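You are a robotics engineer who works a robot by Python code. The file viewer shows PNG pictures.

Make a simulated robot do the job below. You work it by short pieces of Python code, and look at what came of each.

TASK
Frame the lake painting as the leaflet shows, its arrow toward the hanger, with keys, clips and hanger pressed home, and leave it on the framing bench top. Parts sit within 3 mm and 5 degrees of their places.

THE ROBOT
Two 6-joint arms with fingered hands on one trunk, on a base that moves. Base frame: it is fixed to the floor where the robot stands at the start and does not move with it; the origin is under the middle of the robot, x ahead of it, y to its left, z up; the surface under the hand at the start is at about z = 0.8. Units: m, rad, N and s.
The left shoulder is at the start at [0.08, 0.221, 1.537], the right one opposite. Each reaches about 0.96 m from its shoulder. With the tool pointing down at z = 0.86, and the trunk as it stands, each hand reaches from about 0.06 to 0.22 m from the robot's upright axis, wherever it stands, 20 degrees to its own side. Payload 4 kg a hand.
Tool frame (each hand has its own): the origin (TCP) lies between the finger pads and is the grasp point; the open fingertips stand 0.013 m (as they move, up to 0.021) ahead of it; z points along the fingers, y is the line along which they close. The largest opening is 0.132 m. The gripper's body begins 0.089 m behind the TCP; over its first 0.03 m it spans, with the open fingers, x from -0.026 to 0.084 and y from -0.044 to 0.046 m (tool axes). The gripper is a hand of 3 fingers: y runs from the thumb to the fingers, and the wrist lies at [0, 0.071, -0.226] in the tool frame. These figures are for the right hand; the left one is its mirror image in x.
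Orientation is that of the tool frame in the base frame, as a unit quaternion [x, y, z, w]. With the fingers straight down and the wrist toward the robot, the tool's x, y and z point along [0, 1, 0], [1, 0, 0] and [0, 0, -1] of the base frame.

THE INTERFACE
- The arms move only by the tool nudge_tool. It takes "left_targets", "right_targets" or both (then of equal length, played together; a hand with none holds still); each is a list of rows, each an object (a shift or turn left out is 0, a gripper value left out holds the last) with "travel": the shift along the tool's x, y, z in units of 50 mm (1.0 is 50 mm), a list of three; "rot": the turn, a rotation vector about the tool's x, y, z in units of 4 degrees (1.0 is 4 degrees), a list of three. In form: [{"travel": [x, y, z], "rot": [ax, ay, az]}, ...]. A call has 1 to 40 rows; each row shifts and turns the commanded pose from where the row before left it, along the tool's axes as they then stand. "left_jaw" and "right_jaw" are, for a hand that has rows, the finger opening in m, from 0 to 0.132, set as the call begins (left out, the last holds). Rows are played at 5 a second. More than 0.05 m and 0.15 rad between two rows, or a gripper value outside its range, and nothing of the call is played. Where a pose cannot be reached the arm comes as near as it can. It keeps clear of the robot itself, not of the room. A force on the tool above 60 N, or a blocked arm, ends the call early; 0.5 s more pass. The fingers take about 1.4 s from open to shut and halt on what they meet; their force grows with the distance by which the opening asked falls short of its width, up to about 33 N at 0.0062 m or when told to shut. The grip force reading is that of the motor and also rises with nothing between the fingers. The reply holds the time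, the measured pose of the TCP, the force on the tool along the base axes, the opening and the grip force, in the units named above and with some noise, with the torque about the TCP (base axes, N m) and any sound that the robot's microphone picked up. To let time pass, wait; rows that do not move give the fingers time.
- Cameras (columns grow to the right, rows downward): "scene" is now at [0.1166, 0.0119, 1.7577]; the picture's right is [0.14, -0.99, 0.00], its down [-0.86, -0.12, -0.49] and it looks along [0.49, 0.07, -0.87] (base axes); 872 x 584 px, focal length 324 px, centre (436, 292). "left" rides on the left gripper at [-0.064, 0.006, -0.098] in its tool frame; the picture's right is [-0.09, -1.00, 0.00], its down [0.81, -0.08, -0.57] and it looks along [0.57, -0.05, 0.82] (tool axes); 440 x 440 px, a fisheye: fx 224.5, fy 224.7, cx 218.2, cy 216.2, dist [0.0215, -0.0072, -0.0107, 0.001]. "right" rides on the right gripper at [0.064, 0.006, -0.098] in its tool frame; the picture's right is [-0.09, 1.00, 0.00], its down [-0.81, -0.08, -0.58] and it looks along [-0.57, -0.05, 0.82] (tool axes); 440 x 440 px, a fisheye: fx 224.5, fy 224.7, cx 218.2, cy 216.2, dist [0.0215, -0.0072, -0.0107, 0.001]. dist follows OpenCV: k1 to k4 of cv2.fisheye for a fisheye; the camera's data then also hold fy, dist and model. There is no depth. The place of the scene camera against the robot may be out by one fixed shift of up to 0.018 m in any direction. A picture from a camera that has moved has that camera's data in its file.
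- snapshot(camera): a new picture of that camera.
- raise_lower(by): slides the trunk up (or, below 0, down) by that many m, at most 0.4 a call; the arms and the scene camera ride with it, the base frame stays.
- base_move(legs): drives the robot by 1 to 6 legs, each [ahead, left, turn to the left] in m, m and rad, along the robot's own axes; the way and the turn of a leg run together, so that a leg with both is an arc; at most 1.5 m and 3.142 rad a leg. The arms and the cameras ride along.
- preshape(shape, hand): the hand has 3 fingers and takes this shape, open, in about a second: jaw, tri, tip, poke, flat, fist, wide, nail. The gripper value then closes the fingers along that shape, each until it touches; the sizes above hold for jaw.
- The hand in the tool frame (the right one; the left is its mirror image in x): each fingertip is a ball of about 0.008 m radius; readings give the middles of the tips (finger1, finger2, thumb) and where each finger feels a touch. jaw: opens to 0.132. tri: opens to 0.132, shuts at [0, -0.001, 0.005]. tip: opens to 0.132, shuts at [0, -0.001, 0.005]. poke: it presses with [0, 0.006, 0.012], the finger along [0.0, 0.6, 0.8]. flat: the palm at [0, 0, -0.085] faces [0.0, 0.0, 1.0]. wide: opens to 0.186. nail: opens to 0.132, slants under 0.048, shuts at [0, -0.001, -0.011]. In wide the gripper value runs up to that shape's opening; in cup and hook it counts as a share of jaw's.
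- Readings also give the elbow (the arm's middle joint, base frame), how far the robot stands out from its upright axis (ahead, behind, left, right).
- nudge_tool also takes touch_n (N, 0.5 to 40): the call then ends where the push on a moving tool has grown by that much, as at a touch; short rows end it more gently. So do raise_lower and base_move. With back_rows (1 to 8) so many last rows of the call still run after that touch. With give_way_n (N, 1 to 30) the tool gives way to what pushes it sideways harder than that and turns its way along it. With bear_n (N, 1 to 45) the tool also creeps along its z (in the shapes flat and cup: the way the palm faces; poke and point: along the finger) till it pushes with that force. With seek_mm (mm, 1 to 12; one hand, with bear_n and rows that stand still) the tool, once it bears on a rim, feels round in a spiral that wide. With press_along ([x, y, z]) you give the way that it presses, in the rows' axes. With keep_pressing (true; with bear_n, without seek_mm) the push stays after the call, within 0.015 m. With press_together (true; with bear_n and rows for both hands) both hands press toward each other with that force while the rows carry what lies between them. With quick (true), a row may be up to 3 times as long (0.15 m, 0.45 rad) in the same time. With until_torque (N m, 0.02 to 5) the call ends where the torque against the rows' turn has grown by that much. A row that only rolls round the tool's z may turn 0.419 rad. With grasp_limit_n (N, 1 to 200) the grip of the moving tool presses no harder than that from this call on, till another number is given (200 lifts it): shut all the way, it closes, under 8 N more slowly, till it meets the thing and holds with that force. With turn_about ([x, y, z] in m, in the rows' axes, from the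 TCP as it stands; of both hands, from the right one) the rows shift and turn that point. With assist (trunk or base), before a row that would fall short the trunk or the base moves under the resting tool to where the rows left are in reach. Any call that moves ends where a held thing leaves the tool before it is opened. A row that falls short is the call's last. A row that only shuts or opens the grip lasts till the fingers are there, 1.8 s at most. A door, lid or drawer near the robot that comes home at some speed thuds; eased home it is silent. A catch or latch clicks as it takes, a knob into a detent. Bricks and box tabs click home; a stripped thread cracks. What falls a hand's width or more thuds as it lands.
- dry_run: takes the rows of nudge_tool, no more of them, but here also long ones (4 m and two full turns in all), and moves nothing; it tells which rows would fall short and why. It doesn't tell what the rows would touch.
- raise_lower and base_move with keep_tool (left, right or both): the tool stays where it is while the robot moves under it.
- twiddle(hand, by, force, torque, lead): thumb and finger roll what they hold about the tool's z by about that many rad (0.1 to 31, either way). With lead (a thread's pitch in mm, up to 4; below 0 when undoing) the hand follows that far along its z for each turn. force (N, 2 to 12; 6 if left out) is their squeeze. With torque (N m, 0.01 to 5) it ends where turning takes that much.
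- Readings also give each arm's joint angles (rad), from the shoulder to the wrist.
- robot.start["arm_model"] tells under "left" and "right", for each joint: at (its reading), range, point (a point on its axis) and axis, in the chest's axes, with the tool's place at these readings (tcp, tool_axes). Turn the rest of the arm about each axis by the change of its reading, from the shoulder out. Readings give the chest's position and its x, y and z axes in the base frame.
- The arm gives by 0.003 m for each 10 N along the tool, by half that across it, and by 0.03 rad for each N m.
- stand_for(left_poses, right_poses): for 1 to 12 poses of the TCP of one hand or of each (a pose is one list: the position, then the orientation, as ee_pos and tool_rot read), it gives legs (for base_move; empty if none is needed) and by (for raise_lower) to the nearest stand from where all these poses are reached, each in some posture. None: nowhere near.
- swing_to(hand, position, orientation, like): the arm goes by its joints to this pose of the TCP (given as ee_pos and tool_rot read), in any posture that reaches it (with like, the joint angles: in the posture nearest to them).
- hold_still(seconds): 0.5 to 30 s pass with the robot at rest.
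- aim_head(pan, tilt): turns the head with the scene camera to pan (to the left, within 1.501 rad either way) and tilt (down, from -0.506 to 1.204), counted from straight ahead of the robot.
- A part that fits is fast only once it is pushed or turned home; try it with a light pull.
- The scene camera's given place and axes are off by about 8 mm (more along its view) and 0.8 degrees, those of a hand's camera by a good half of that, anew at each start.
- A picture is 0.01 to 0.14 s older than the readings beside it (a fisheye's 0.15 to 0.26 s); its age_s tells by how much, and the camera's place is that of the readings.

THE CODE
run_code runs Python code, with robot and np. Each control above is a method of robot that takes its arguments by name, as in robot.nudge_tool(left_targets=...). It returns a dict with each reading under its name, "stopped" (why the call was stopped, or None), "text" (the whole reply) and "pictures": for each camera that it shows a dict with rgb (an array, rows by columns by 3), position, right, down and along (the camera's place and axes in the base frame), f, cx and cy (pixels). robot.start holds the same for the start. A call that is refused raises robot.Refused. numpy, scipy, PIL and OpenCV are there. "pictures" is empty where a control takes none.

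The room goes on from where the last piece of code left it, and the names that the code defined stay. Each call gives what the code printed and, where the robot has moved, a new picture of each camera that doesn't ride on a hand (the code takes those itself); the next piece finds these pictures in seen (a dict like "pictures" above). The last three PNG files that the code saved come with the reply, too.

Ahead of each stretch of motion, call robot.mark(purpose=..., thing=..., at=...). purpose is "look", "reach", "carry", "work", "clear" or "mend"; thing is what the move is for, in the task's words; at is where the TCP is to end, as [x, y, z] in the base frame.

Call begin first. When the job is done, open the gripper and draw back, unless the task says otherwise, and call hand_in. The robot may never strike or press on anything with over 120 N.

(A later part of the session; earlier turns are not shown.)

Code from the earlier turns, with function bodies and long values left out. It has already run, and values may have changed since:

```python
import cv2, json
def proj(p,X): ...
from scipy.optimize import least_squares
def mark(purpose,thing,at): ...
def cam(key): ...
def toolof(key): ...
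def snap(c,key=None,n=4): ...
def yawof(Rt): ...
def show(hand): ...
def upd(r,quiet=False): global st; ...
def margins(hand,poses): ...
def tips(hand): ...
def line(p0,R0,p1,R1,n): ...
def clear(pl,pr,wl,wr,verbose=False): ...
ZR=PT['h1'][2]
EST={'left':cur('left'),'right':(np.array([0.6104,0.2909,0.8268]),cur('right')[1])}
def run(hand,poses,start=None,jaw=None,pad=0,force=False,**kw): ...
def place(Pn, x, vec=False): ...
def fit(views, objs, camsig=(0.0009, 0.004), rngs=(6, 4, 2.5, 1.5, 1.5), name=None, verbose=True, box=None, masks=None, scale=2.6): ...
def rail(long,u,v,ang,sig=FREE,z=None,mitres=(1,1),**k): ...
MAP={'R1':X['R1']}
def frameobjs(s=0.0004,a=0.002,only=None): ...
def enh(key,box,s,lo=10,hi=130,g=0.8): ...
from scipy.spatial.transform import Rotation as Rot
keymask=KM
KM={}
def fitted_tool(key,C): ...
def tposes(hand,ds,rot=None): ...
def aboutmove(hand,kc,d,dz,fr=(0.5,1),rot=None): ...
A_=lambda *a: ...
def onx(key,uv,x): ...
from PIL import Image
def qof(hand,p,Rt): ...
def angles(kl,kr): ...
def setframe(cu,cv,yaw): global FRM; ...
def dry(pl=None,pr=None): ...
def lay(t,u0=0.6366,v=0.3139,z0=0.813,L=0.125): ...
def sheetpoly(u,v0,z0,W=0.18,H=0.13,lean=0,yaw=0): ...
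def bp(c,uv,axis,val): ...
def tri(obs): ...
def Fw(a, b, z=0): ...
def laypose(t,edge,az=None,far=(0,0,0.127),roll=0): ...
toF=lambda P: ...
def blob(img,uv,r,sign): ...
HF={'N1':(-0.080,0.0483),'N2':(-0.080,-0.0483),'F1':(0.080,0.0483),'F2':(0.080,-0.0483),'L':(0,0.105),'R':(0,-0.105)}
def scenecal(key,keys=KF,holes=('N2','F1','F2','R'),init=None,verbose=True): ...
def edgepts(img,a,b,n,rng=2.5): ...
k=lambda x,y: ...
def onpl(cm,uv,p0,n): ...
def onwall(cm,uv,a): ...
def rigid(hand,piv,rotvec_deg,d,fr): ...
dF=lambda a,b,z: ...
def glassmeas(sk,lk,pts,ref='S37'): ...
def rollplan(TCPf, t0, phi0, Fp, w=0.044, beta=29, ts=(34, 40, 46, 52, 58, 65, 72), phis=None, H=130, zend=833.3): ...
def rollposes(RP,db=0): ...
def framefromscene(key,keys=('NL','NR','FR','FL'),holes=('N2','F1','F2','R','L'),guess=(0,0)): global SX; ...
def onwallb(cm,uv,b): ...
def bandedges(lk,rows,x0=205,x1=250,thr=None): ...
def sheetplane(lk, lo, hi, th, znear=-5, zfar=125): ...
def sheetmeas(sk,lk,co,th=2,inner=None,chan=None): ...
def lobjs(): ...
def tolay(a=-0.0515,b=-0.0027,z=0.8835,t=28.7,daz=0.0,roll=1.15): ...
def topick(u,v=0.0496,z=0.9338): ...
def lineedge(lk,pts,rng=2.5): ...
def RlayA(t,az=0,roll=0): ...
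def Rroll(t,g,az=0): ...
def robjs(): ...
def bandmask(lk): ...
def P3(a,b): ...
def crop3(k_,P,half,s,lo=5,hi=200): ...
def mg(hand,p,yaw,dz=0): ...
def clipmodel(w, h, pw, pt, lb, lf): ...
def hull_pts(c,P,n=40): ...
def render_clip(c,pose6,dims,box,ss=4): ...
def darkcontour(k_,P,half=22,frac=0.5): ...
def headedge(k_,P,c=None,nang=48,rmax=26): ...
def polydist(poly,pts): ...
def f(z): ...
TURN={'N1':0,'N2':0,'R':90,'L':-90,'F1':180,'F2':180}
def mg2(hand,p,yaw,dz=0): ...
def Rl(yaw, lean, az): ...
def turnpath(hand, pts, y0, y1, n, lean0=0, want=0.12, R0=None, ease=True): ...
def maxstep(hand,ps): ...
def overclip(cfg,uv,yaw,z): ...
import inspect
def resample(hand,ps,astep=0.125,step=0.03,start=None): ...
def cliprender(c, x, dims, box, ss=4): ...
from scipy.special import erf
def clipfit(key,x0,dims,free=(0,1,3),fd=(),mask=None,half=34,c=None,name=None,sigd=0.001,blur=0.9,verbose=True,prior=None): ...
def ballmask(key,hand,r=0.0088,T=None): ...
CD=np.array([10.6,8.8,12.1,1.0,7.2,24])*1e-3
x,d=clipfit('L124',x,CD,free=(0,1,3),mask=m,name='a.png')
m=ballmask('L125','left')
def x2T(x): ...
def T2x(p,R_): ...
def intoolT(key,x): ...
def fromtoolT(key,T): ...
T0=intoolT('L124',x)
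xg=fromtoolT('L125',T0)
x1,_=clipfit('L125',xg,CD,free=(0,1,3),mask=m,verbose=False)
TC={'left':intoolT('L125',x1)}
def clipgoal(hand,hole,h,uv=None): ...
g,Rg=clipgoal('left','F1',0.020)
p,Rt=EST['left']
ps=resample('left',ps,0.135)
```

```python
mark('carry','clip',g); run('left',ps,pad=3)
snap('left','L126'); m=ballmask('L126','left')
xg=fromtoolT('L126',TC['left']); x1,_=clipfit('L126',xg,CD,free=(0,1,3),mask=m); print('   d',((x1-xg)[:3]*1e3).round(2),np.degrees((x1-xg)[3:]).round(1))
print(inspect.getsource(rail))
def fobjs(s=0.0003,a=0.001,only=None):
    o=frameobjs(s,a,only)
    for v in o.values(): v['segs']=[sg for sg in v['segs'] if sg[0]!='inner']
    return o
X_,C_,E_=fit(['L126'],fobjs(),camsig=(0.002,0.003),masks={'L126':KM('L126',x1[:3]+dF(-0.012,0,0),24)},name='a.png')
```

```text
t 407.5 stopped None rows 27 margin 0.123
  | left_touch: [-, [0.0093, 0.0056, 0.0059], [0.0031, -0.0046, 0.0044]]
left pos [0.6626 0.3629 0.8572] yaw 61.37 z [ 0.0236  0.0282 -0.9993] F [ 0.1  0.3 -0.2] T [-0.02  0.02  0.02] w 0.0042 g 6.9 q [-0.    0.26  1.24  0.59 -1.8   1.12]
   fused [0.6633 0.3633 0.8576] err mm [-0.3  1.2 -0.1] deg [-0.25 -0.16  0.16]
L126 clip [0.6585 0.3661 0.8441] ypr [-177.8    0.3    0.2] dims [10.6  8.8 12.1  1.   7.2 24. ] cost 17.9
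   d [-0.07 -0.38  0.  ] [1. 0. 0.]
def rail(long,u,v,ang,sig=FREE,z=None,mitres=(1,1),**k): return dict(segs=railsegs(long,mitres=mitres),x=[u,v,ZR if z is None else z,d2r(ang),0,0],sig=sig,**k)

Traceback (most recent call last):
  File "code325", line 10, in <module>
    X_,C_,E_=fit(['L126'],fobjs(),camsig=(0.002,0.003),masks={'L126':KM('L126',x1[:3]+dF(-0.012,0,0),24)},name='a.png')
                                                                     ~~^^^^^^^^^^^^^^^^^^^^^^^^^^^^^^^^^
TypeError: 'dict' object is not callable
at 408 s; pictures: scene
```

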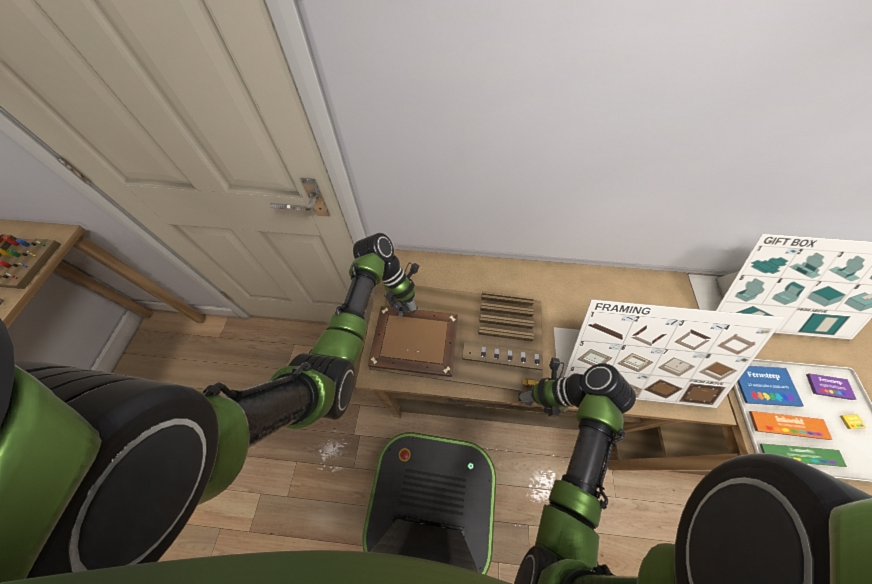

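```python
X_,C_,E_=fit(['L126'],fobjs(),camsig=(0.002,0.003),masks={'L126':keymask('L126',x1[:3]+dF(-0.012,0,0),24)},name='a.png')
print([s[0] for s in fobjs()['R4']['segs']])
```

```text
cam L126 d mm [-1.67  0.82 -1.82] deg [ 0.05 -0.11 -0.06]
  R1 [0.581  0.21   0.8238] yaw -88.88  n 81 mad 0.13
  R2 [0.4992 0.3135 0.8238] yaw 181.10  n 109 mad 0.07
  R3 [0.577  0.4202 0.8238] yaw 91.10  n 74 mad 0.06
  R4 [0.6592 0.3167 0.8238] yaw 1.08  n 85 mad 0.08
['outer', 'sock-1', 'sock-1', 'sock-1', 'sock1', 'sock1', 'sock1', 'hole', 'hole', 'hole', 'hole', 'hole', 'hole', 'hole', 'hole', 'hole', 'hole', 'hole', 'hole', 'hole', 'hole', 'hole', 'hole']
at 408 s; pictures: a.png
```

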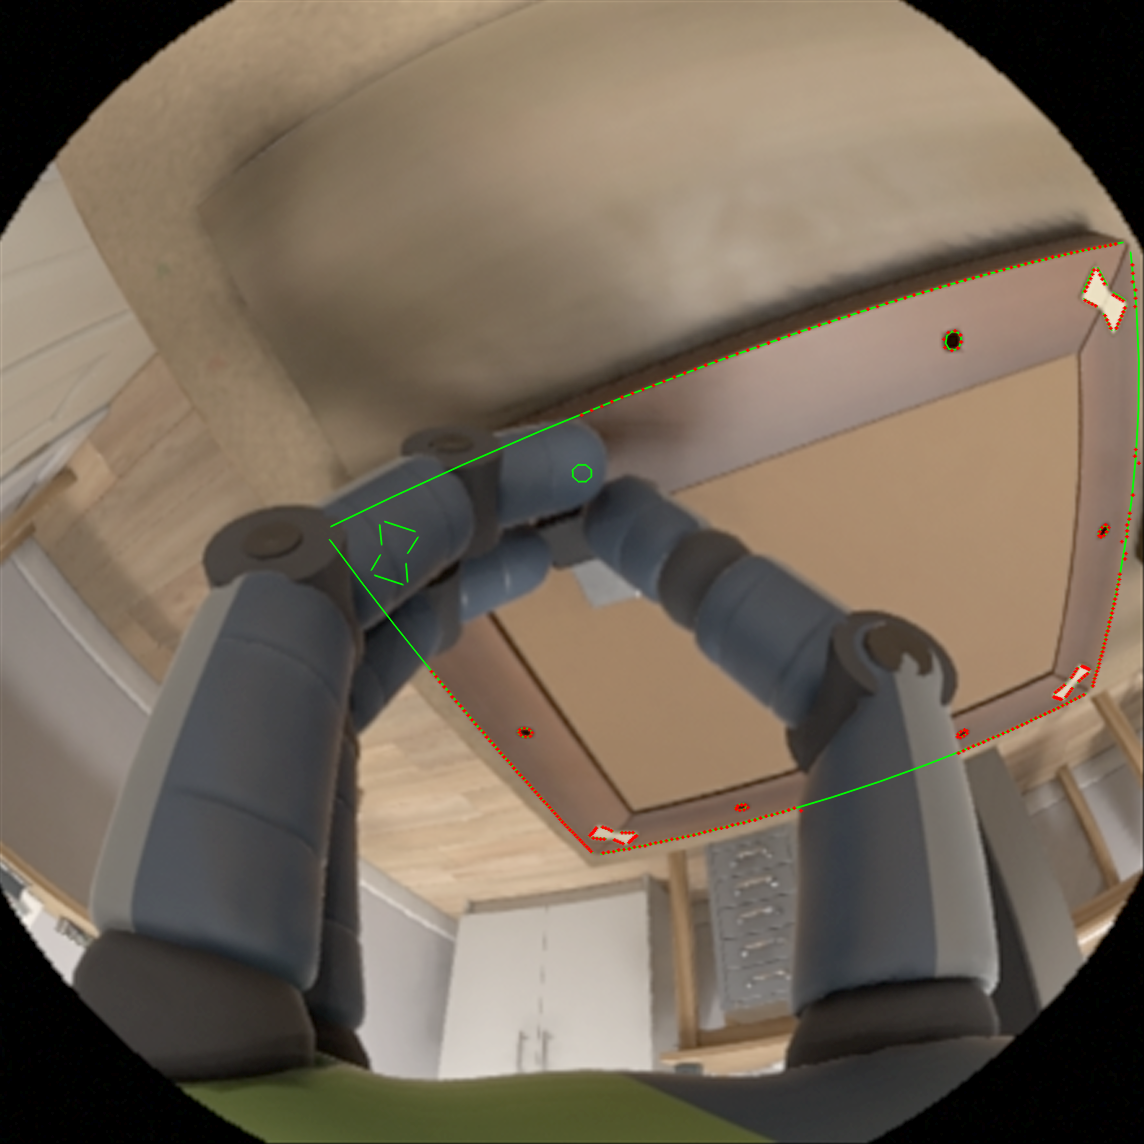

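```python
def clipstate(key,hand,hole,name=None,refit=True,verbose=False):
    m=ballmask(key,hand); xg=fromtoolT(key,TC[hand]); x1,_=clipfit(key,xg,CD,free=(0,1,3),mask=m,verbose=False,name=name)
    if refit: TC[hand]=intoolT(key,x1)
    ctr=place(np.array([[0.010,0,0]]),x1)[0]
    X_,C_,E_=fit([key],fobjs(),camsig=(0.002,0.003),masks={key:keymask(key,ctr,26)},verbose=verbose)
    rn={'N':'R2','F':'R4','L':'R3','R':'R1'}[hole[0]]; P=Fw(*HF[hole],ZR)+np.r_[(X_[rn]-MAP[rn])[:2],0]
    H=bp(cam(key),proj(C_[key],P),2,ZR); H2=bp(cam(key),proj(C_[key],P+dF(0.03,0,0)),2,ZR)
    fy=np.degrees(np.arctan2(*(H2-H)[1::-1])); dy=(fy+TURN[hole]-np.degrees(x1[3])+180)%360-180
    e=(H-x1[:3])*1e3
    print(key,'slip',((x1-xg)[:2]*1e3).round(2),round(np.degrees((x1-xg)[3]),1),'| hole-pin mm',e.round(2),'dyaw %.1f'%dy,'cam d',((C_[key]['position']-cam(key)['position'])*1e3).round(1),'tilt',np.degrees(x1[4:]).round(1))
    return e,dy,x1
e,dy,x1=clipstate('L126','left','F1',name='b.png')
```

```text
L126 slip [-0.07 -0.38] 1.0 | hole-pin mm [  0.38  -1.64 -20.25] dyaw -1.1 cam d [-1.7  0.8 -1.8] tilt [0.3 0.2]
at 408 s; pictures: b.png
```

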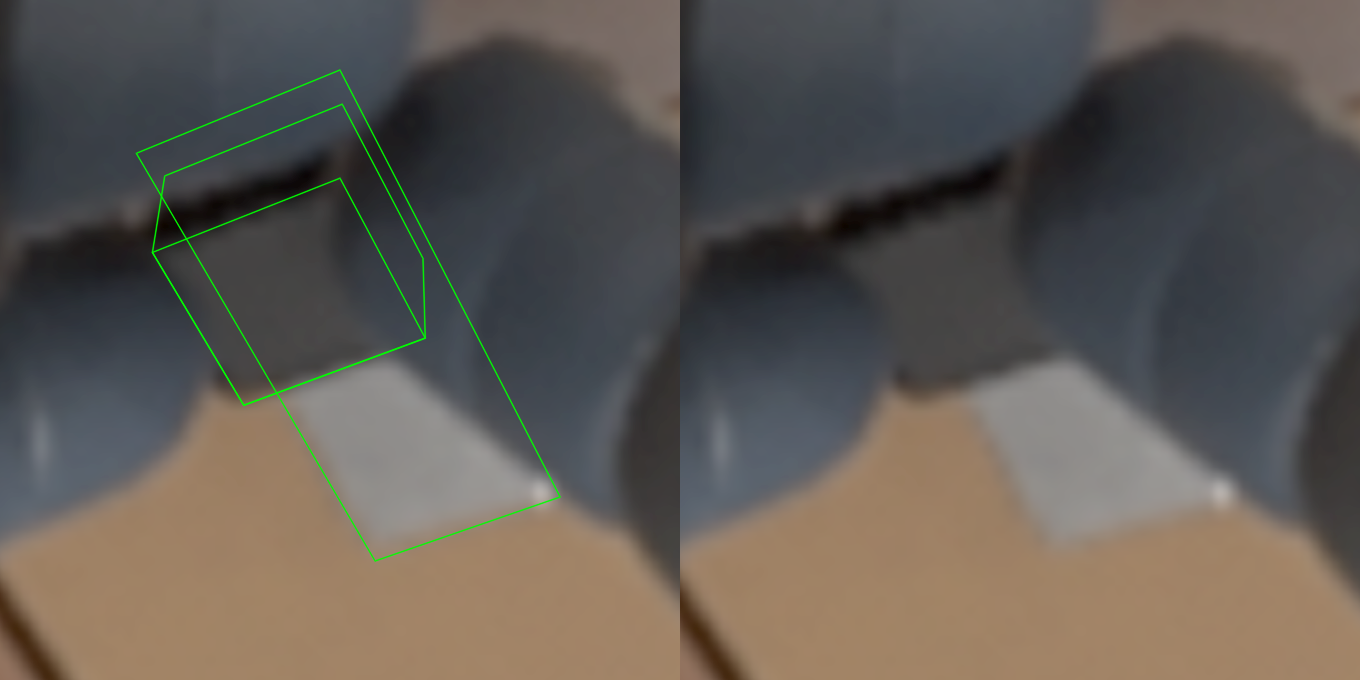

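```python
def sidebyside(keys,box=(195,185,255,245),s=9,name='a.png',T=None,grid=True):
    ims=[]
    for k in keys:
        im=np.ascontiguousarray(enh(k,box,s,0,200,0.7))
        if T is not None:
            hd,pl=clipmodel(*CD); x_=fromtoolT(k,T)
            for P in np.r_[hd[4:],pl[4:]]:
                uv=(proj(cam(k),place(P[None],x_))[0]-box[:2])*s; cv2.drawMarker(im,tuple(int(round(a)) for a in uv),(0,255,0),cv2.MARKER_CROSS,9,1)
        cv2.putText(im,k,(5,20),0,0.7,(0,255,0),2); ims.append(im)
    Image.fromarray(np.hstack(ims)).save(name)
xg=fromtoolT('L125',T0); x1,_=clipfit('L125',xg,CD,free=(0,1,3),mask=ballmask('L125','left'),verbose=False); T125=intoolT('L125',x1)
sidebyside(['L124','L125','L126'],T=T125,s=9)
```

```text
at 408 s; pictures: a.png
```

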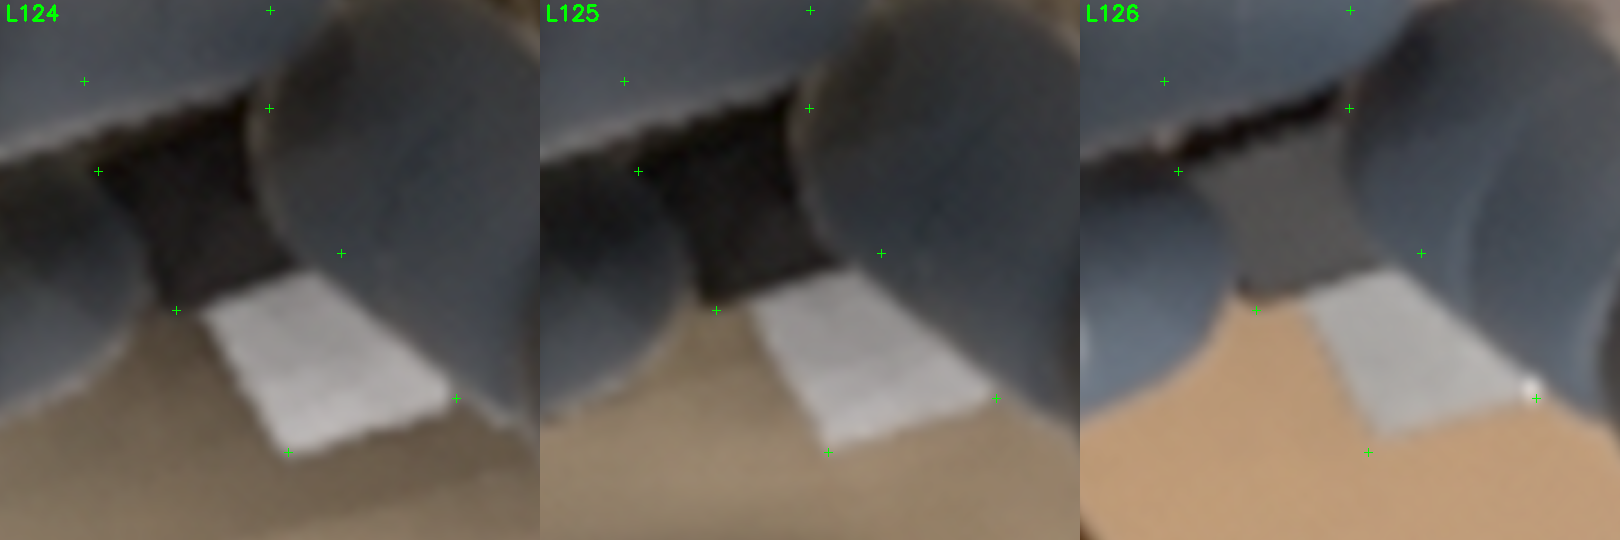

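```python
print(tips('left'))
def clipfit6(key,T,dims,mask,pr=(0.0004,0.0004,0.0003,0.1,0.1,0.1),gam=1.0,blur=0.9,half=34,name=None,fd=(),ncol=1,sigd=0.001):
    c=cam(key); dims=np.array(dims,float); xs=fromtoolT(key,T); p0,R0=x2T(xs); piv=np.array([0,0,0.0085])
    uv=proj(c,place(np.array([[0.008,0,0.003]]),xs))[0]; box=(int(uv[0]-half),int(uv[1]-half),int(uv[0]+half),int(uv[1]+half))
    img=c['rgb'].astype(float)[box[1]:box[3],box[0]:box[2]]; M=mask[box[1]:box[3],box[0]:box[2]]; lin=255*(img/255)**gam
    Y,X=np.mgrid[box[1]:box[3],box[0]:box[2]]; Xn=(X-uv[0])/half; Yn=(Y-uv[1])/half; pr=np.array(pr)
    def un(z):
        R_=R0@Rot.from_rotvec(z[3:6]).as_matrix(); p=p0+R0@(piv+z[:3])-R_@piv; d=dims.copy(); d[list(fd)]+=z[6:]; return T2x(p,R_),d
    z=np.zeros(6+len(fd))
    for b_,band in((1.4,4.5),(blur,3.5),(blur,3.5)):
        x,d=un(z); dh,dp,dt=cliprender(c,x,d,box); sel=(np.minimum(dh,dp)<band)&~M
        def model(z):
            x,d=un(z); dh,dp,dt=cliprender(c,x,d,box); A=lambda d:0.5-0.5*erf(d/(b_*2**0.5)); ah,ap,at=A(dh),A(dp),A(dt); ap=ap*(1-ah); ab=1-ah-ap
            B=np.stack([ah,at,ap,ap*Yn,ab,ab*Xn,ab*Yn]+([ap*Xn,ab*Xn*Yn,ab*Xn**2,ab*Yn**2] if ncol>1 else []),-1)
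            co=np.linalg.lstsq(B[sel],lin[sel],rcond=None)[0]; return 255*(np.clip(B@co,0.05,None)/255)**(1/gam)
        def f(z):
            r=(model(z)-img)[sel].ravel()/4; r=np.sign(r)*np.sqrt(2*np.log1p(0.5*r*r)+1e-18)*0.4
            return np.r_[r,z[:6]/pr,z[6:]/sigd]
        sol=least_squares(f,z,x_scale=np.r_[[1e-3]*3,[0.05]*3,[1e-3]*len(fd)],max_nfev=30); z=sol.x
    x,d=un(z); Tn=intoolT(key,x); tip=Tn[0]+Tn[1]@[0,0,-0.009]
    sd=np.sqrt(np.diag(np.linalg.inv(sol.jac.T@sol.jac)))
    print(key,'gam',gam,'d',(z[:3]*1e3).round(2),'roll/pitch/yaw',np.degrees(z[3:6]).round(1),'sd',np.degrees(sd[3:6]).round(1),'pin tip',(tip*1e3).round(2),'cost %.1f'%sol.cost,(d*1e3).round(2) if len(fd) else '')
    if name:
        Mo=model(z); Mo[~sel]=img[~sel]; Image.fromarray(cv2.resize(np.hstack([img,Mo,np.clip(128+4*(img-Mo),0,255)]).astype(np.uint8),None,fx=7,fy=7,interpolation=cv2.INTER_NEAREST)).save(name)
    return Tn,x,d
TIPS={'L122':np.array([[-0.0112,0.0167,0.0057],[0.0117,0.0167,0.0049],[0.0003,-0.018,0.0038]])}; TIPS['L123']=TIPS['L122']
T123=intoolT('L123',[0.5613,0.1507,0.8207,0,0,0]); T122=intoolT('L122',[0.5612,0.1507,0.8207,0,0,0])
for gam in(1,2.2):
  for bl in (0.6,0.9):
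    clipfit6('L123',T123,CD,ballmask('L123','left',T=TIPS['L123']),pr=(0.002,0.002,1e-5,1e-4,1e-4,0.1),gam=gam,blur=bl,fd=(0,1,2,4,5),ncol=2)
    for k in('L124','L125','L126'): clipfit6(k,T0,CD,ballmask(k,'left'),gam=gam,blur=bl,name='a.png' if k=='L126' else ('b.png' if k=='L125' else None))
```

```text
[[-0.0113  0.003   0.0031]
 [ 0.0129  0.0113  0.006 ]
 [ 0.0004 -0.011   0.0034]]
L123 gam 1 d [-0.08  0.07  0.  ] roll/pitch/yaw [-0.   0.  -0.1] sd [0.  0.  0.1] pin tip [ 7.23 -0.92 26.35] cost 277.6 [10.89  8.95 12.23  1.    7.68 24.05]
L124 gam 1 d [-0.01 -0.4   0.05] roll/pitch/yaw [2.  0.2 0.2] sd [0.6 0.1 0.3] pin tip [ 6.5  -1.12 22.74] cost 87.3 
L125 gam 1 d [-0.24  0.06 -0.09] roll/pitch/yaw [2.  0.2 0.2] sd [0.6 0.2 0.3] pin tip [ 6.09 -1.42 22.87] cost 74.0 
L126 gam 1 d [-0.08  0.05 -0.05] roll/pitch/yaw [6.1 1.6 1.1] sd [0.7 0.2 0.4] pin tip [ 5.24 -2.33 22.7 ] cost 60.8 
L123 gam 1 d [-0.1   0.02  0.  ] roll/pitch/yaw [-0.   0.   0.1] sd [0.  0.  0.1] pin tip [ 7.23 -0.86 26.35] cost 252.9 [10.93  8.97 12.27  1.    7.69 24.1 ]
L124 gam 1 d [-0.01 -0.49  0.08] roll/pitch/yaw [2.4 0.2 0.4] sd [0.7 0.1 0.4] pin tip [ 6.49 -1.14 22.71] cost 79.1 
L125 gam 1 d [-0.25 -0.04 -0.08] roll/pitch/yaw [2.4 0.2 0.3] sd [0.8 0.2 0.4] pin tip [ 6.07 -1.43 22.85] cost 64.8 
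L126 gam 1 d [-0.05  0.09 -0.04] roll/pitch/yaw [6.3 1.6 0.7] sd [0.8 0.3 0.5] pin tip [ 5.19 -2.45 22.68] cost 56.1 
L123 gam 2.2 d [-0.11  0.    0.  ] roll/pitch/yaw [-0.   0.   0.1] sd [0.  0.  0.1] pin tip [ 7.23 -0.84 26.35] cost 438.0 [11.58  8.92 11.89  1.    9.2  24.04]
L124 gam 2.2 d [ 0.26 -0.09  0.02] roll/pitch/yaw [ 1.1  1.  -0.1] sd [0.5 0.1 0.3] pin tip [ 6.51 -1.14 22.77] cost 87.4 
L125 gam 2.2 d [-0.06  0.08 -0.04] roll/pitch/yaw [1.9 0.8 0.2] sd [0.6 0.1 0.3] pin tip [ 6.08 -1.4  22.82] cost 77.3 
L126 gam 2.2 d [ 0.06  0.13 -0.02] roll/pitch/yaw [6.  2.  0.8] sd [0.8 0.2 0.5] pin tip [ 5.2  -2.4  22.67] cost 60.7 
L123 gam 2.2 d [-0.19 -0.05  0.  ] roll/pitch/yaw [-0.   0.   0.3] sd [0.  0.  0.1] pin tip [ 7.18 -0.76 26.36] cost 417.5 [11.86  9.05 11.75  1.    9.33 24.02]
L124 gam 2.2 d [ 0.29 -0.1   0.1 ] roll/pitch/yaw [ 1.4  1.4 -0. ] sd [0.6 0.1 0.3] pin tip [ 6.38 -1.18 22.69] cost 95.2 
L125 gam 2.2 d [ 0.    0.08 -0.02] roll/pitch/yaw [2.  1.1 0.3] sd [0.8 0.2 0.4] pin tip [ 6.05 -1.41 22.79] cost 78.6 
L126 gam 2.2 d [0.12 0.01 0.04] roll/pitch/yaw [6.8 2.3 0.8] sd [0.8 0.3 0.5] pin tip [ 5.13 -2.47 22.58] cost 57.9
at 408 s; pictures: b.png, a.png
```

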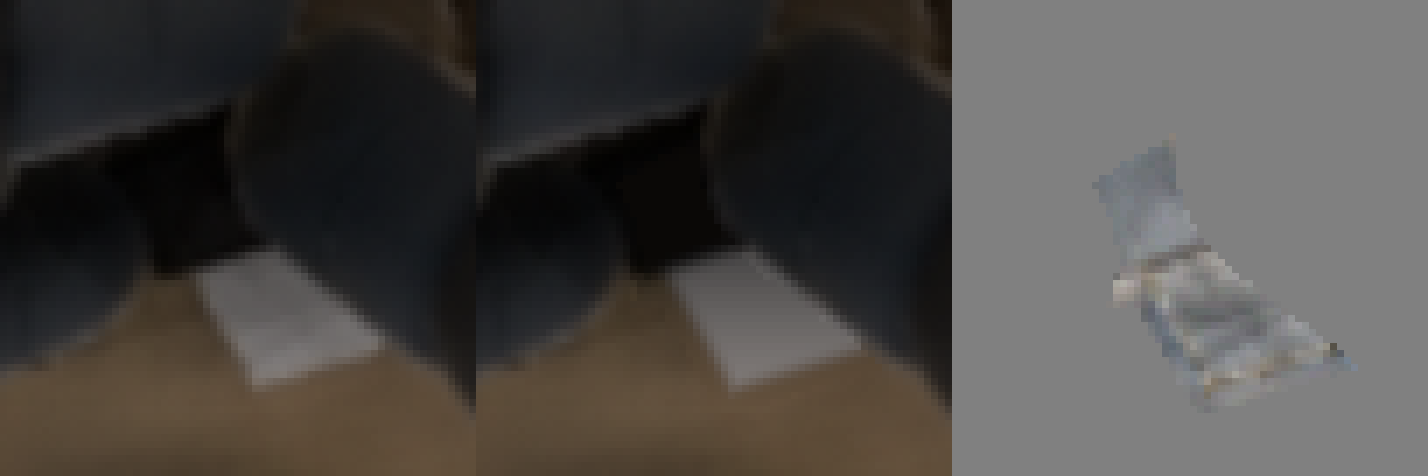

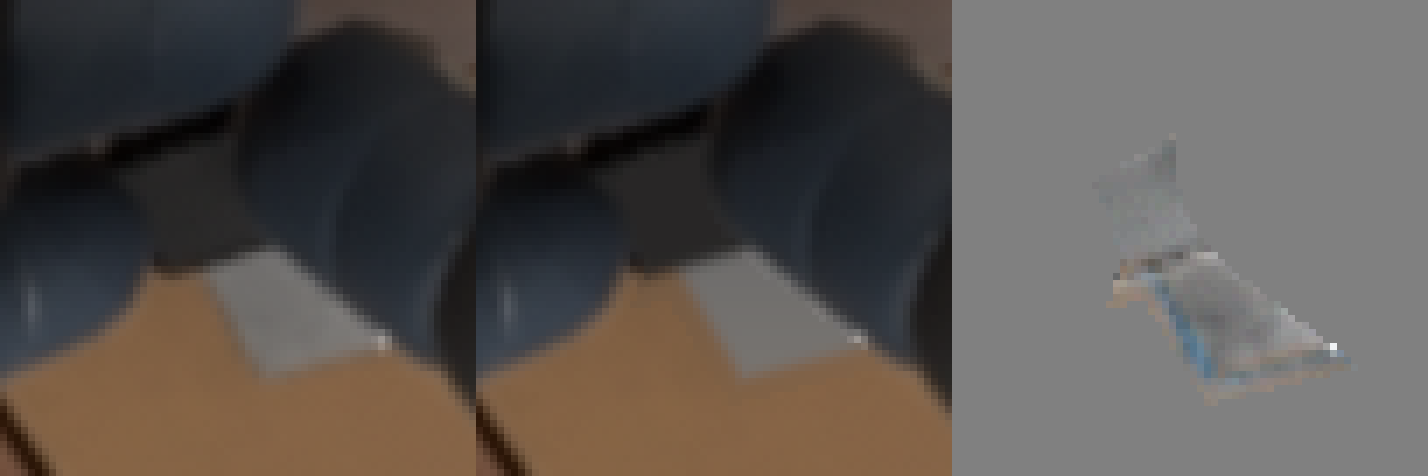

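```python
CD=np.array([10.8,8.9,12.2,1.0,7.6,24.05])*1e-3
def holeby(key,hole,x1,verbose=False,name=None):
    ctr=place(np.array([[0.010,0,0]]),x1)[0]
    X_,C_,E_=fit([key],fobjs(),camsig=(0.002,0.003),masks={key:keymask(key,ctr,26)},verbose=verbose,name=name)
    rn={'N':'R2','F':'R4','L':'R3','R':'R1'}[hole[0]]; P=Fw(*HF[hole],ZR)+np.r_[(X_[rn]-MAP[rn])[:2],0]
    H=bp(cam(key),proj(C_[key],P),2,ZR); H2=bp(cam(key),proj(C_[key],P+dF(0.03,0,0)),2,ZR)
    print('   cam d',((C_[key]['position']-cam(key)['position'])*1e3).round(1),'n',sum(len(e[2]) for e in E_))
    return H,np.degrees(np.arctan2(*(H2-H)[1::-1]))
PINL=0.009
def clipstate(key,hand,hole,name=None,T=None,mask=None,**kw):
    Tn,x1,_=clipfit6(key,T or TC[hand],CD,ballmask(key,hand) if mask is None else mask,name=name,**kw); TC[hand]=Tn
    H,fy=holeby(key,hole,x1); tip=place(np.array([[0,0,-PINL]]),x1)[0]; dy=(fy+TURN[hole]-np.degrees(x1[3])+180)%360-180
    print('   hole-origin',((H-x1[:3])*1e3).round(2),'hole-tip',((H-tip)*1e3).round(2),'dyaw %.1f'%dy,'roll,pitch',np.degrees(x1[4:]).round(1))
    return dict(H=H,fy=fy,x=x1,key=key,hole=hole,hand=hand)
def clipto(S,h,lev=(0,0),dyaw=0):
    # pose for the TCP that puts the clip level over the hole at height h; the step is applied to EST
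    hand=S['hand']; tp,Rt=toolof(S['key']); pc,Rc=intoolT(S['key'],S['x'])
    Rw=Rot.from_euler('xyz',[lev[0],lev[1],S['fy']+TURN[S['hole']]+dyaw],degrees=True).as_matrix(); Rn=Rw@Rc.T; pn=S['H']+[0,0,h]-Rn@pc
    p,Re=EST[hand]; return p+(pn-tp),Rn@Rt.T@Re
S_=clipstate('L126','left','F1',T=T0)
g,Rg=clipto(S_,0.0125,lev=(1,0)); print(g,yawof(Rg),Rg[:,2])
mark('carry','clip',g); run('left',line(*EST['left'],g,Rg,3),pad=3)
snap('left','L127'); print(tips('left')); S_=clipstate('L127','left','F1',name='a.png')
```

```text
L126 gam 1.0 d [-0.18  0.2  -0.11] roll/pitch/yaw [6.2 1.3 0.7] sd [0.8 0.3 0.5] pin tip [ 5.12 -2.49 22.76] cost 56.6 
   cam d [-1.7  0.8 -1.8] n 349
   hole-origin [  0.28  -1.2  -20.19] hole-tip [  0.02  -0.2  -11.25] dyaw -0.5 roll,pitch [6.4 1.4]
[0.664  0.3604 0.8495] 60.66263395711882 [-0.0031  0.122  -0.9925]
t 408.8 stopped None rows 6 margin 0.224
  | left_touch: [-, [0.0092, 0.0057, 0.0044], [0.0024, -0.0047, 0.0048]]
left pos [0.6639 0.3609 0.8499] yaw 60.53 z [-0.0049  0.1275 -0.9918] F [-0.1 -0.9 -0.1] T [0.01 0.02 0.03] w 0.0041 g 6.7 q [-0.06  0.29  1.18  0.51 -1.77  1.17]
   fused [0.6644 0.3603 0.8498] err mm [ 0.4 -0.1  0.3] deg [ 0.3   0.05 -0.07]
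[[-0.0113  0.003   0.0031]
 [ 0.0129  0.0113  0.006 ]
 [ 0.0004 -0.011   0.0034]]
L127 gam 1.0 d [ 0.31  0.48 -0.04] roll/pitch/yaw [-9.2 -0.3 -0.2] sd [0.4 0.1 0.2] pin tip [ 6.65 -0.68 22.9 ] cost 122.3 
   cam d [-1.9  1.7 -2.1] n 270
   hole-origin [  0.14  -0.33 -12.48] hole-tip [ 0.21 -1.66 -3.58] dyaw 0.3 roll,pitch [-8.5 -0.3]
at 409 s; pictures: scene, a.png
```

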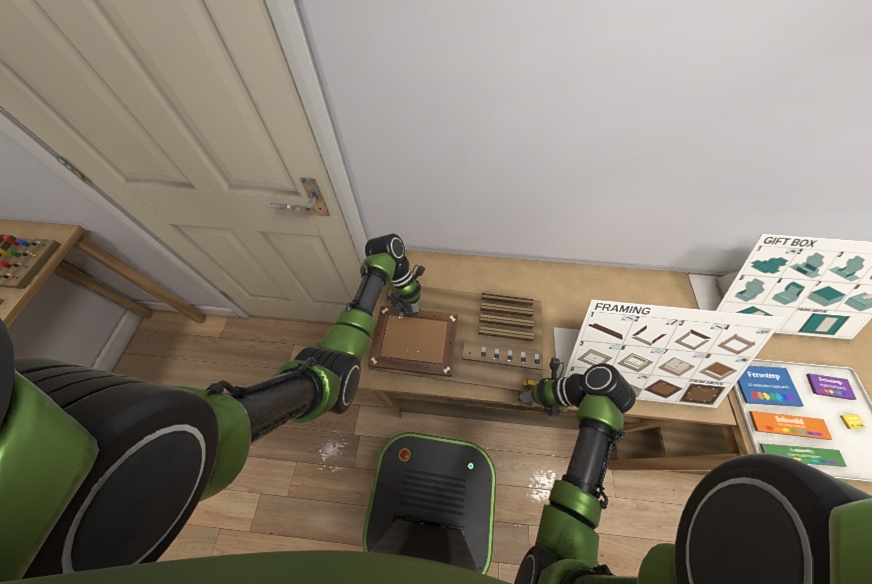

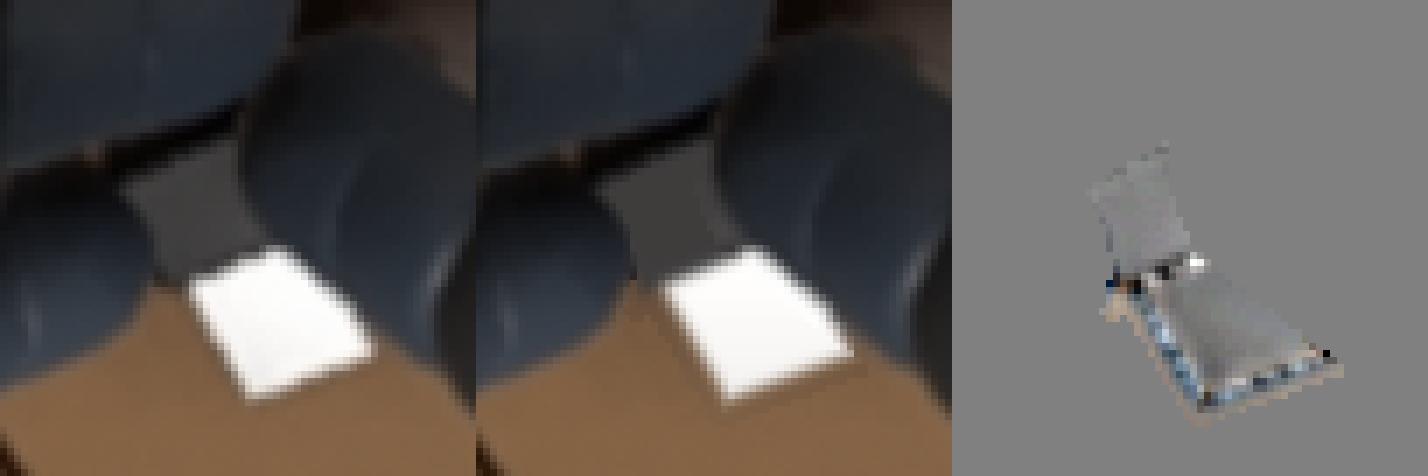

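```python
snap('left','L128')
def sidebyside(keys,box=(195,185,255,245),s=9,name='a.png',T=None,hi=255):
    ims=[]
    for k in keys:
        im=np.ascontiguousarray(enh(k,box,s,0,hi,0.6))
        if T is not None:
            hd,pl=clipmodel(*CD); x_=fromtoolT(k,T)
            for P in np.r_[hd[4:],pl[4:]]:
                uv=(proj(cam(k),place(P[None],x_))[0]-box[:2])*s; cv2.drawMarker(im,tuple(int(round(a)) for a in uv),(0,255,0),cv2.MARKER_CROSS,9,1)
        cv2.putText(im,k,(5,20),0,0.7,(0,255,0),2); ims.append(im)
    Image.fromarray(np.hstack(ims)).save(name)
sidebyside(['L125','L126','L128'],box=(190,178,255,245),T=T125,s=9)
Image.fromarray(enh('L128',(130,110,330,290),6,0,220,0.7)).save('b.png')
```

```text
at 409 s; pictures: a.png, b.png
```

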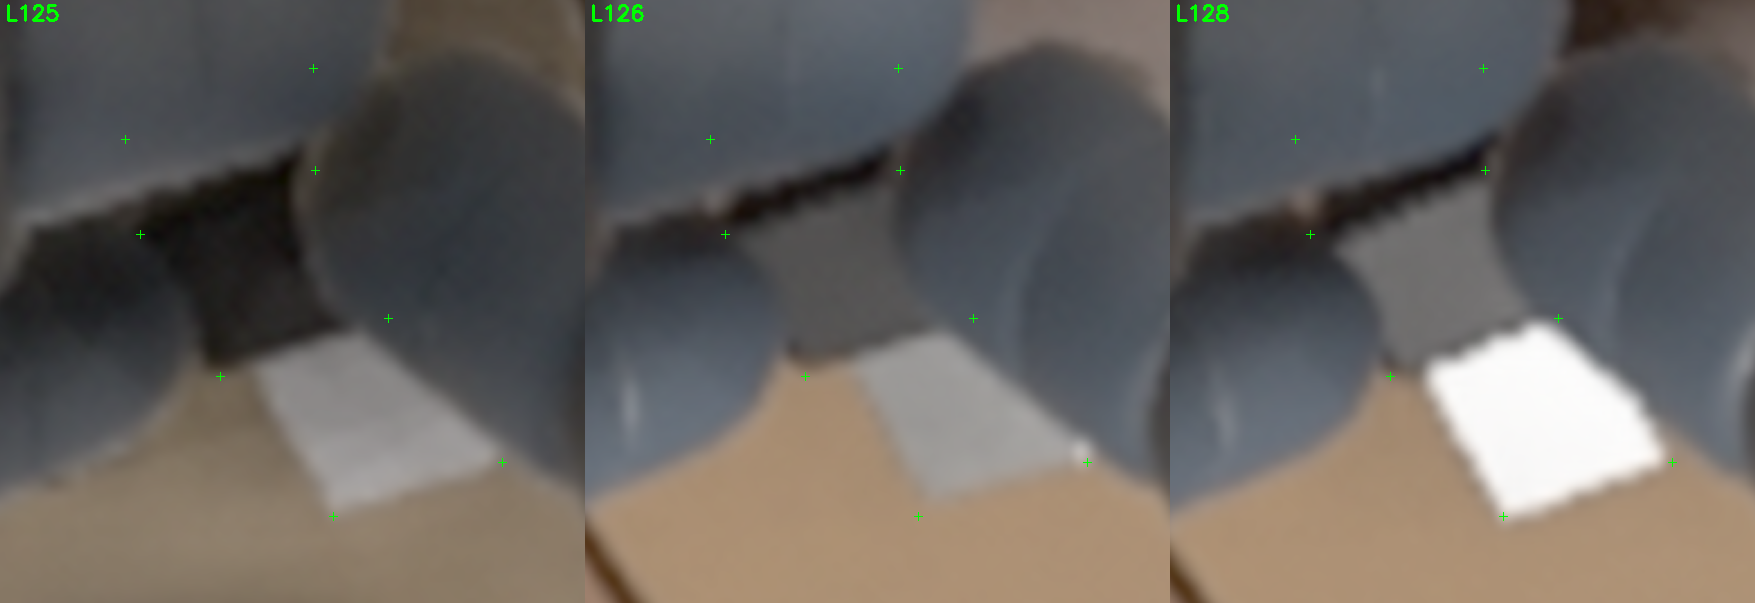

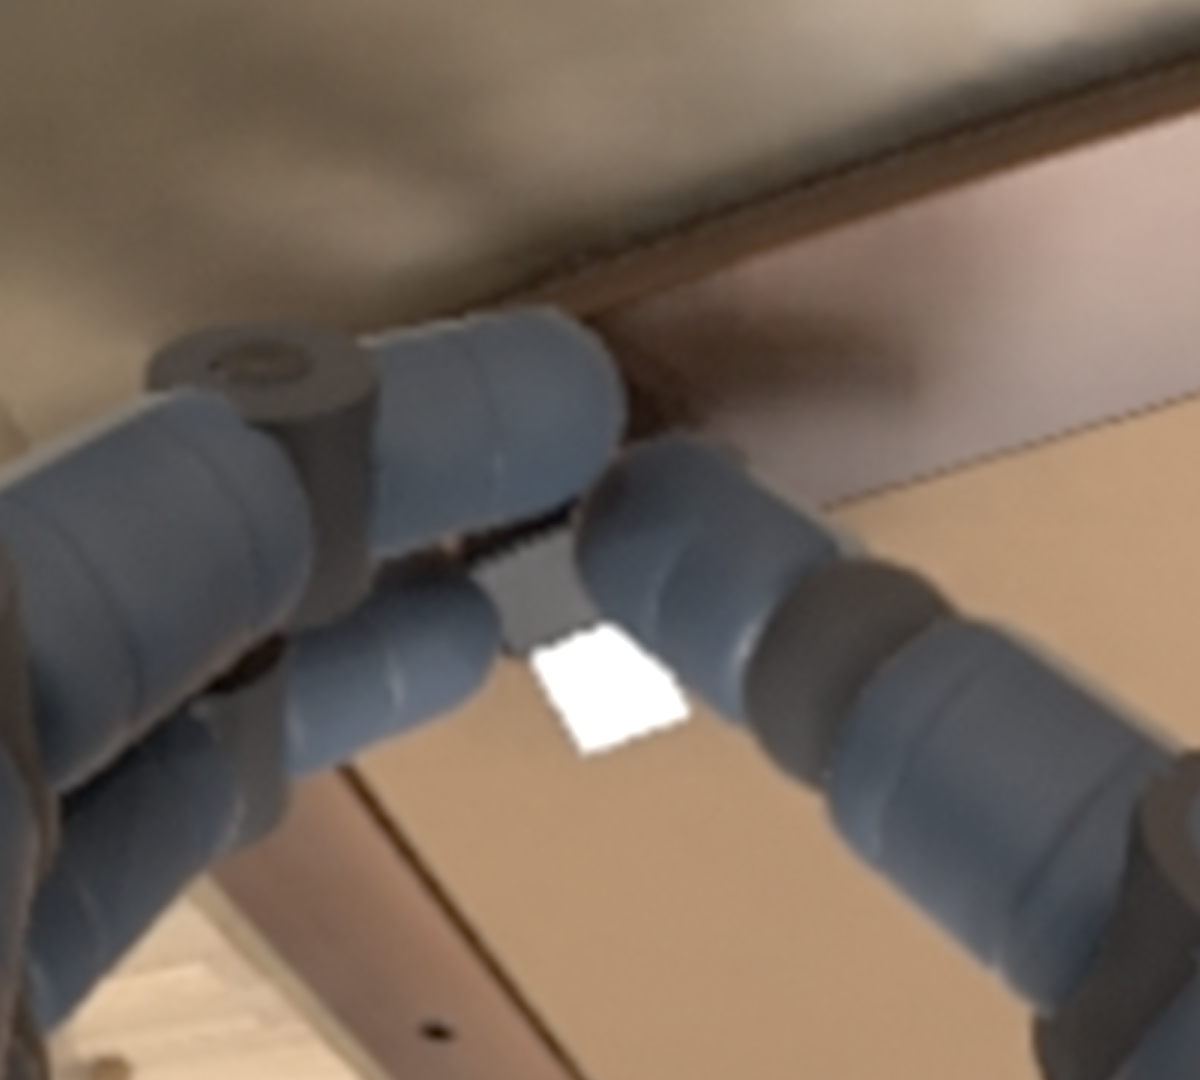

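```python
r=upd(robot.hold_still(seconds=1.0)); show('left'); show('right'); print(tips('left'))
snap('left','L129')
sidebyside(['L126','L128','L129'],box=(190,178,255,245),T=T125,s=9)
for gam in(1,2.2): clipfit6('L129',T0,CD,ballmask('L129','left'),gam=gam,pr=(0.0006,0.0006,0.0004,0.15,0.1,0.1))
```

```text
t 409.8 stopped None
  | left_touch: [-, [0.0086, 0.0059, 0.0052], [0.0028, -0.0042, 0.0045]]
left pos [0.664  0.3609 0.8499] yaw 60.53 z [-0.003   0.1269 -0.9919] F [-0.4  0.3  0.8] T [ 0.02  0.05 -0.01] w 0.0029 g 6.9 q [-0.06  0.29  1.18  0.51 -1.77  1.17]
right pos [ 0.4386 -0.0335  0.8626] yaw -89.95 z [-0.0002 -0.004  -1.    ] F [ 0.3  0.4 -0.3] T [-0.01  0.    0.  ] w 0.0274 g 0.0 q [ 0.37 -0.38  1.92  0.66 -1.78  1.25]
[[-0.0118  0.0019  0.0022]
 [ 0.0129  0.0113  0.006 ]
 [ 0.0004 -0.011   0.0034]]
L129 gam 1 d [-0.04  0.51 -0.1 ] roll/pitch/yaw [-2.6  1.   0.6] sd [0.5 0.1 0.2] pin tip [ 6.51 -0.56 22.9 ] cost 111.4 
L129 gam 2.2 d [ 0.24  0.79 -0.06] roll/pitch/yaw [-3.2  2.3  0.4] sd [0.4 0.1 0.2] pin tip [ 6.38 -0.6  22.84] cost 120.0
at 410 s; pictures: scene, a.png
```

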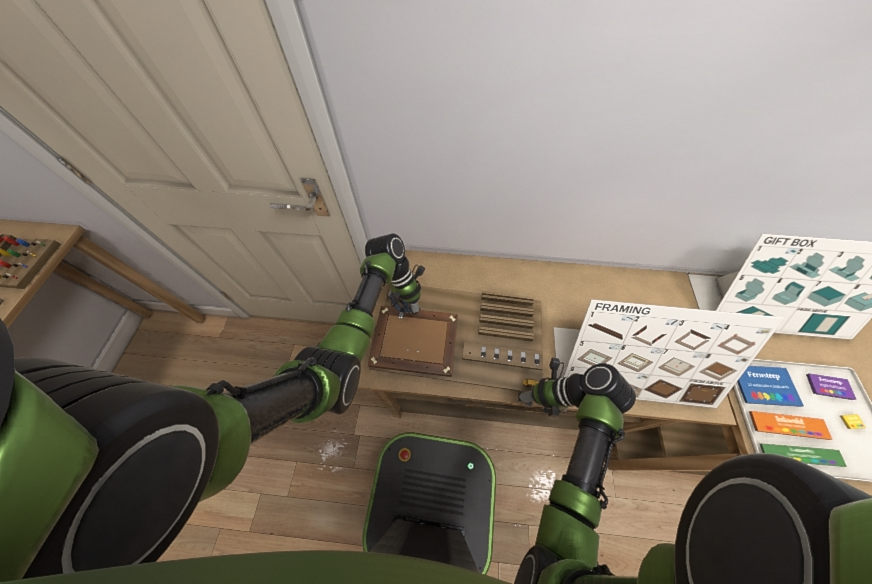

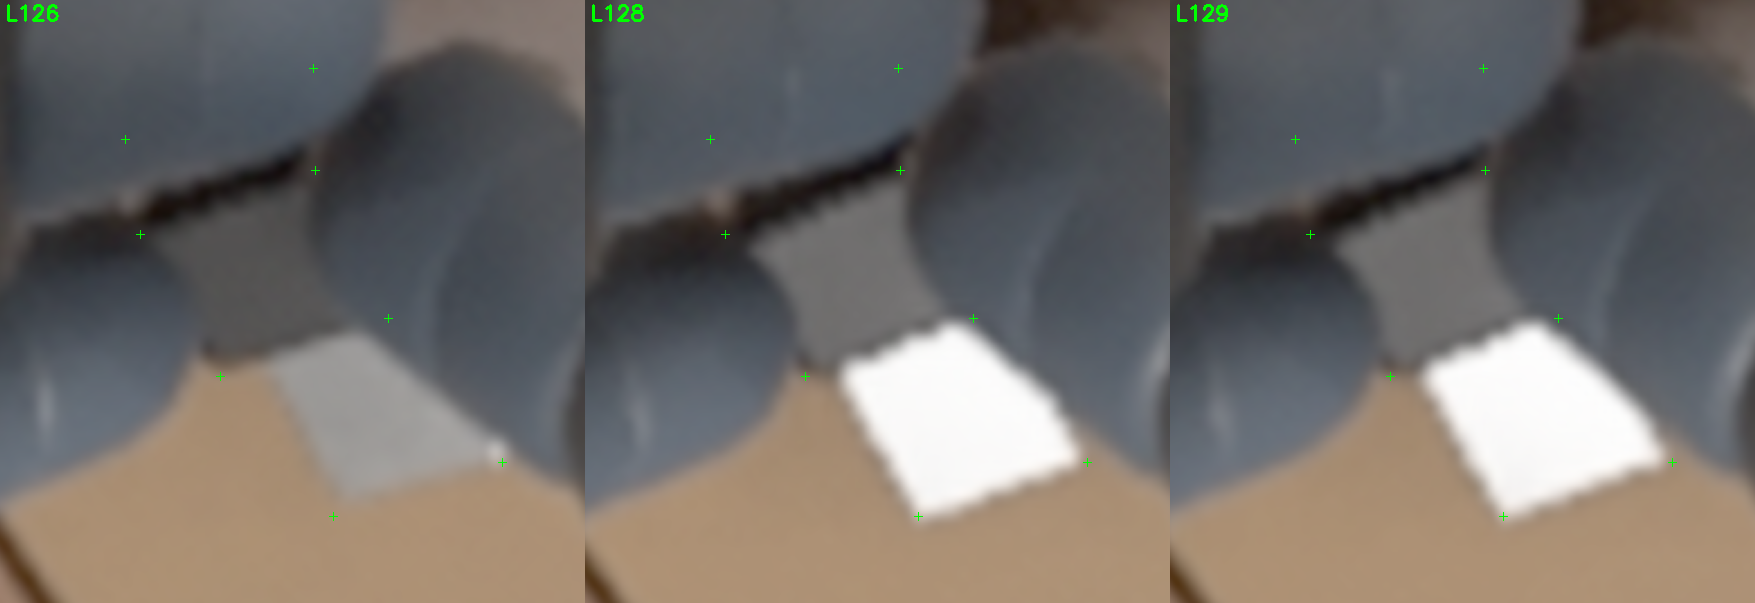

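```python
PINL=0.012
S_=clipstate('L129','left','F1',T=T0,pr=(0.0006,0.0006,0.0004,0.15,0.1,0.1))
g,Rg=clipto(S_,0.0148,lev=(-2.5,0)); print(g,yawof(Rg),Rg[:,2])
p,Rt=EST['left']
mark('carry','clip',g); run('left',[(p+[0,0,0.0015],Rt)]+line(p+[0,0,0.0015],Rt,g,Rg,2),pad=5)
snap('left','L130'); print(tips('left')); S_=clipstate('L130','left','F1',T=T0,pr=(0.0006,0.0006,0.0004,0.15,0.1,0.1))
sidebyside(['L126','L129','L130'],box=(190,178,255,245),T=T125,s=9)
```

```text
L129 gam 1.0 d [-0.04  0.51 -0.1 ] roll/pitch/yaw [-2.6  1.   0.6] sd [0.5 0.1 0.2] pin tip [ 6.51 -0.56 22.9 ] cost 111.4 
   cam d [-1.8  1.7 -2.2] n 272
   hole-origin [ -0.09  -0.34 -12.56] hole-tip [-0.01 -2.01 -0.67] dyaw 0.3 roll,pitch [-8.  -0.3]
[0.6639 0.3614 0.8522] 61.083915631164466 [ 0.0021  0.0311 -0.9995]
t 411.5 stopped None rows 8 margin 0.22
  | left_touch: [-, [0.0083, 0.0063, 0.0047], [0.0024, -0.0051, 0.0048]]
left pos [0.6634 0.3626 0.852 ] yaw 60.79 z [ 0.0023  0.0266 -0.9996] F [0.5 0.2 0.8] T [-0.02  0.02  0.03] w 0.0031 g 6.6 q [-0.01  0.29  1.18  0.59 -1.8   1.12]
   fused [0.6639 0.362  0.8522] err mm [-0.   0.6  0.1] deg [-0.22  0.02 -0.23]
[[-0.0118  0.0019  0.0022]
 [ 0.0129  0.0113  0.006 ]
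 [ 0.0004 -0.011   0.0034]]
L130 gam 1.0 d [-0.12  0.43 -0.11] roll/pitch/yaw [-2.2  1.1  0.8] sd [0.6 0.1 0.3] pin tip [ 6.4  -0.55 22.91] cost 143.4 
   cam d [-1.2  1.3 -1.4] n 338
   hole-origin [  0.13  -0.46 -14.79] hole-tip [ 0.15 -0.87 -2.79] dyaw 0.1 roll,pitch [-1.9 -0.1]
at 412 s; pictures: scene, a.png
```

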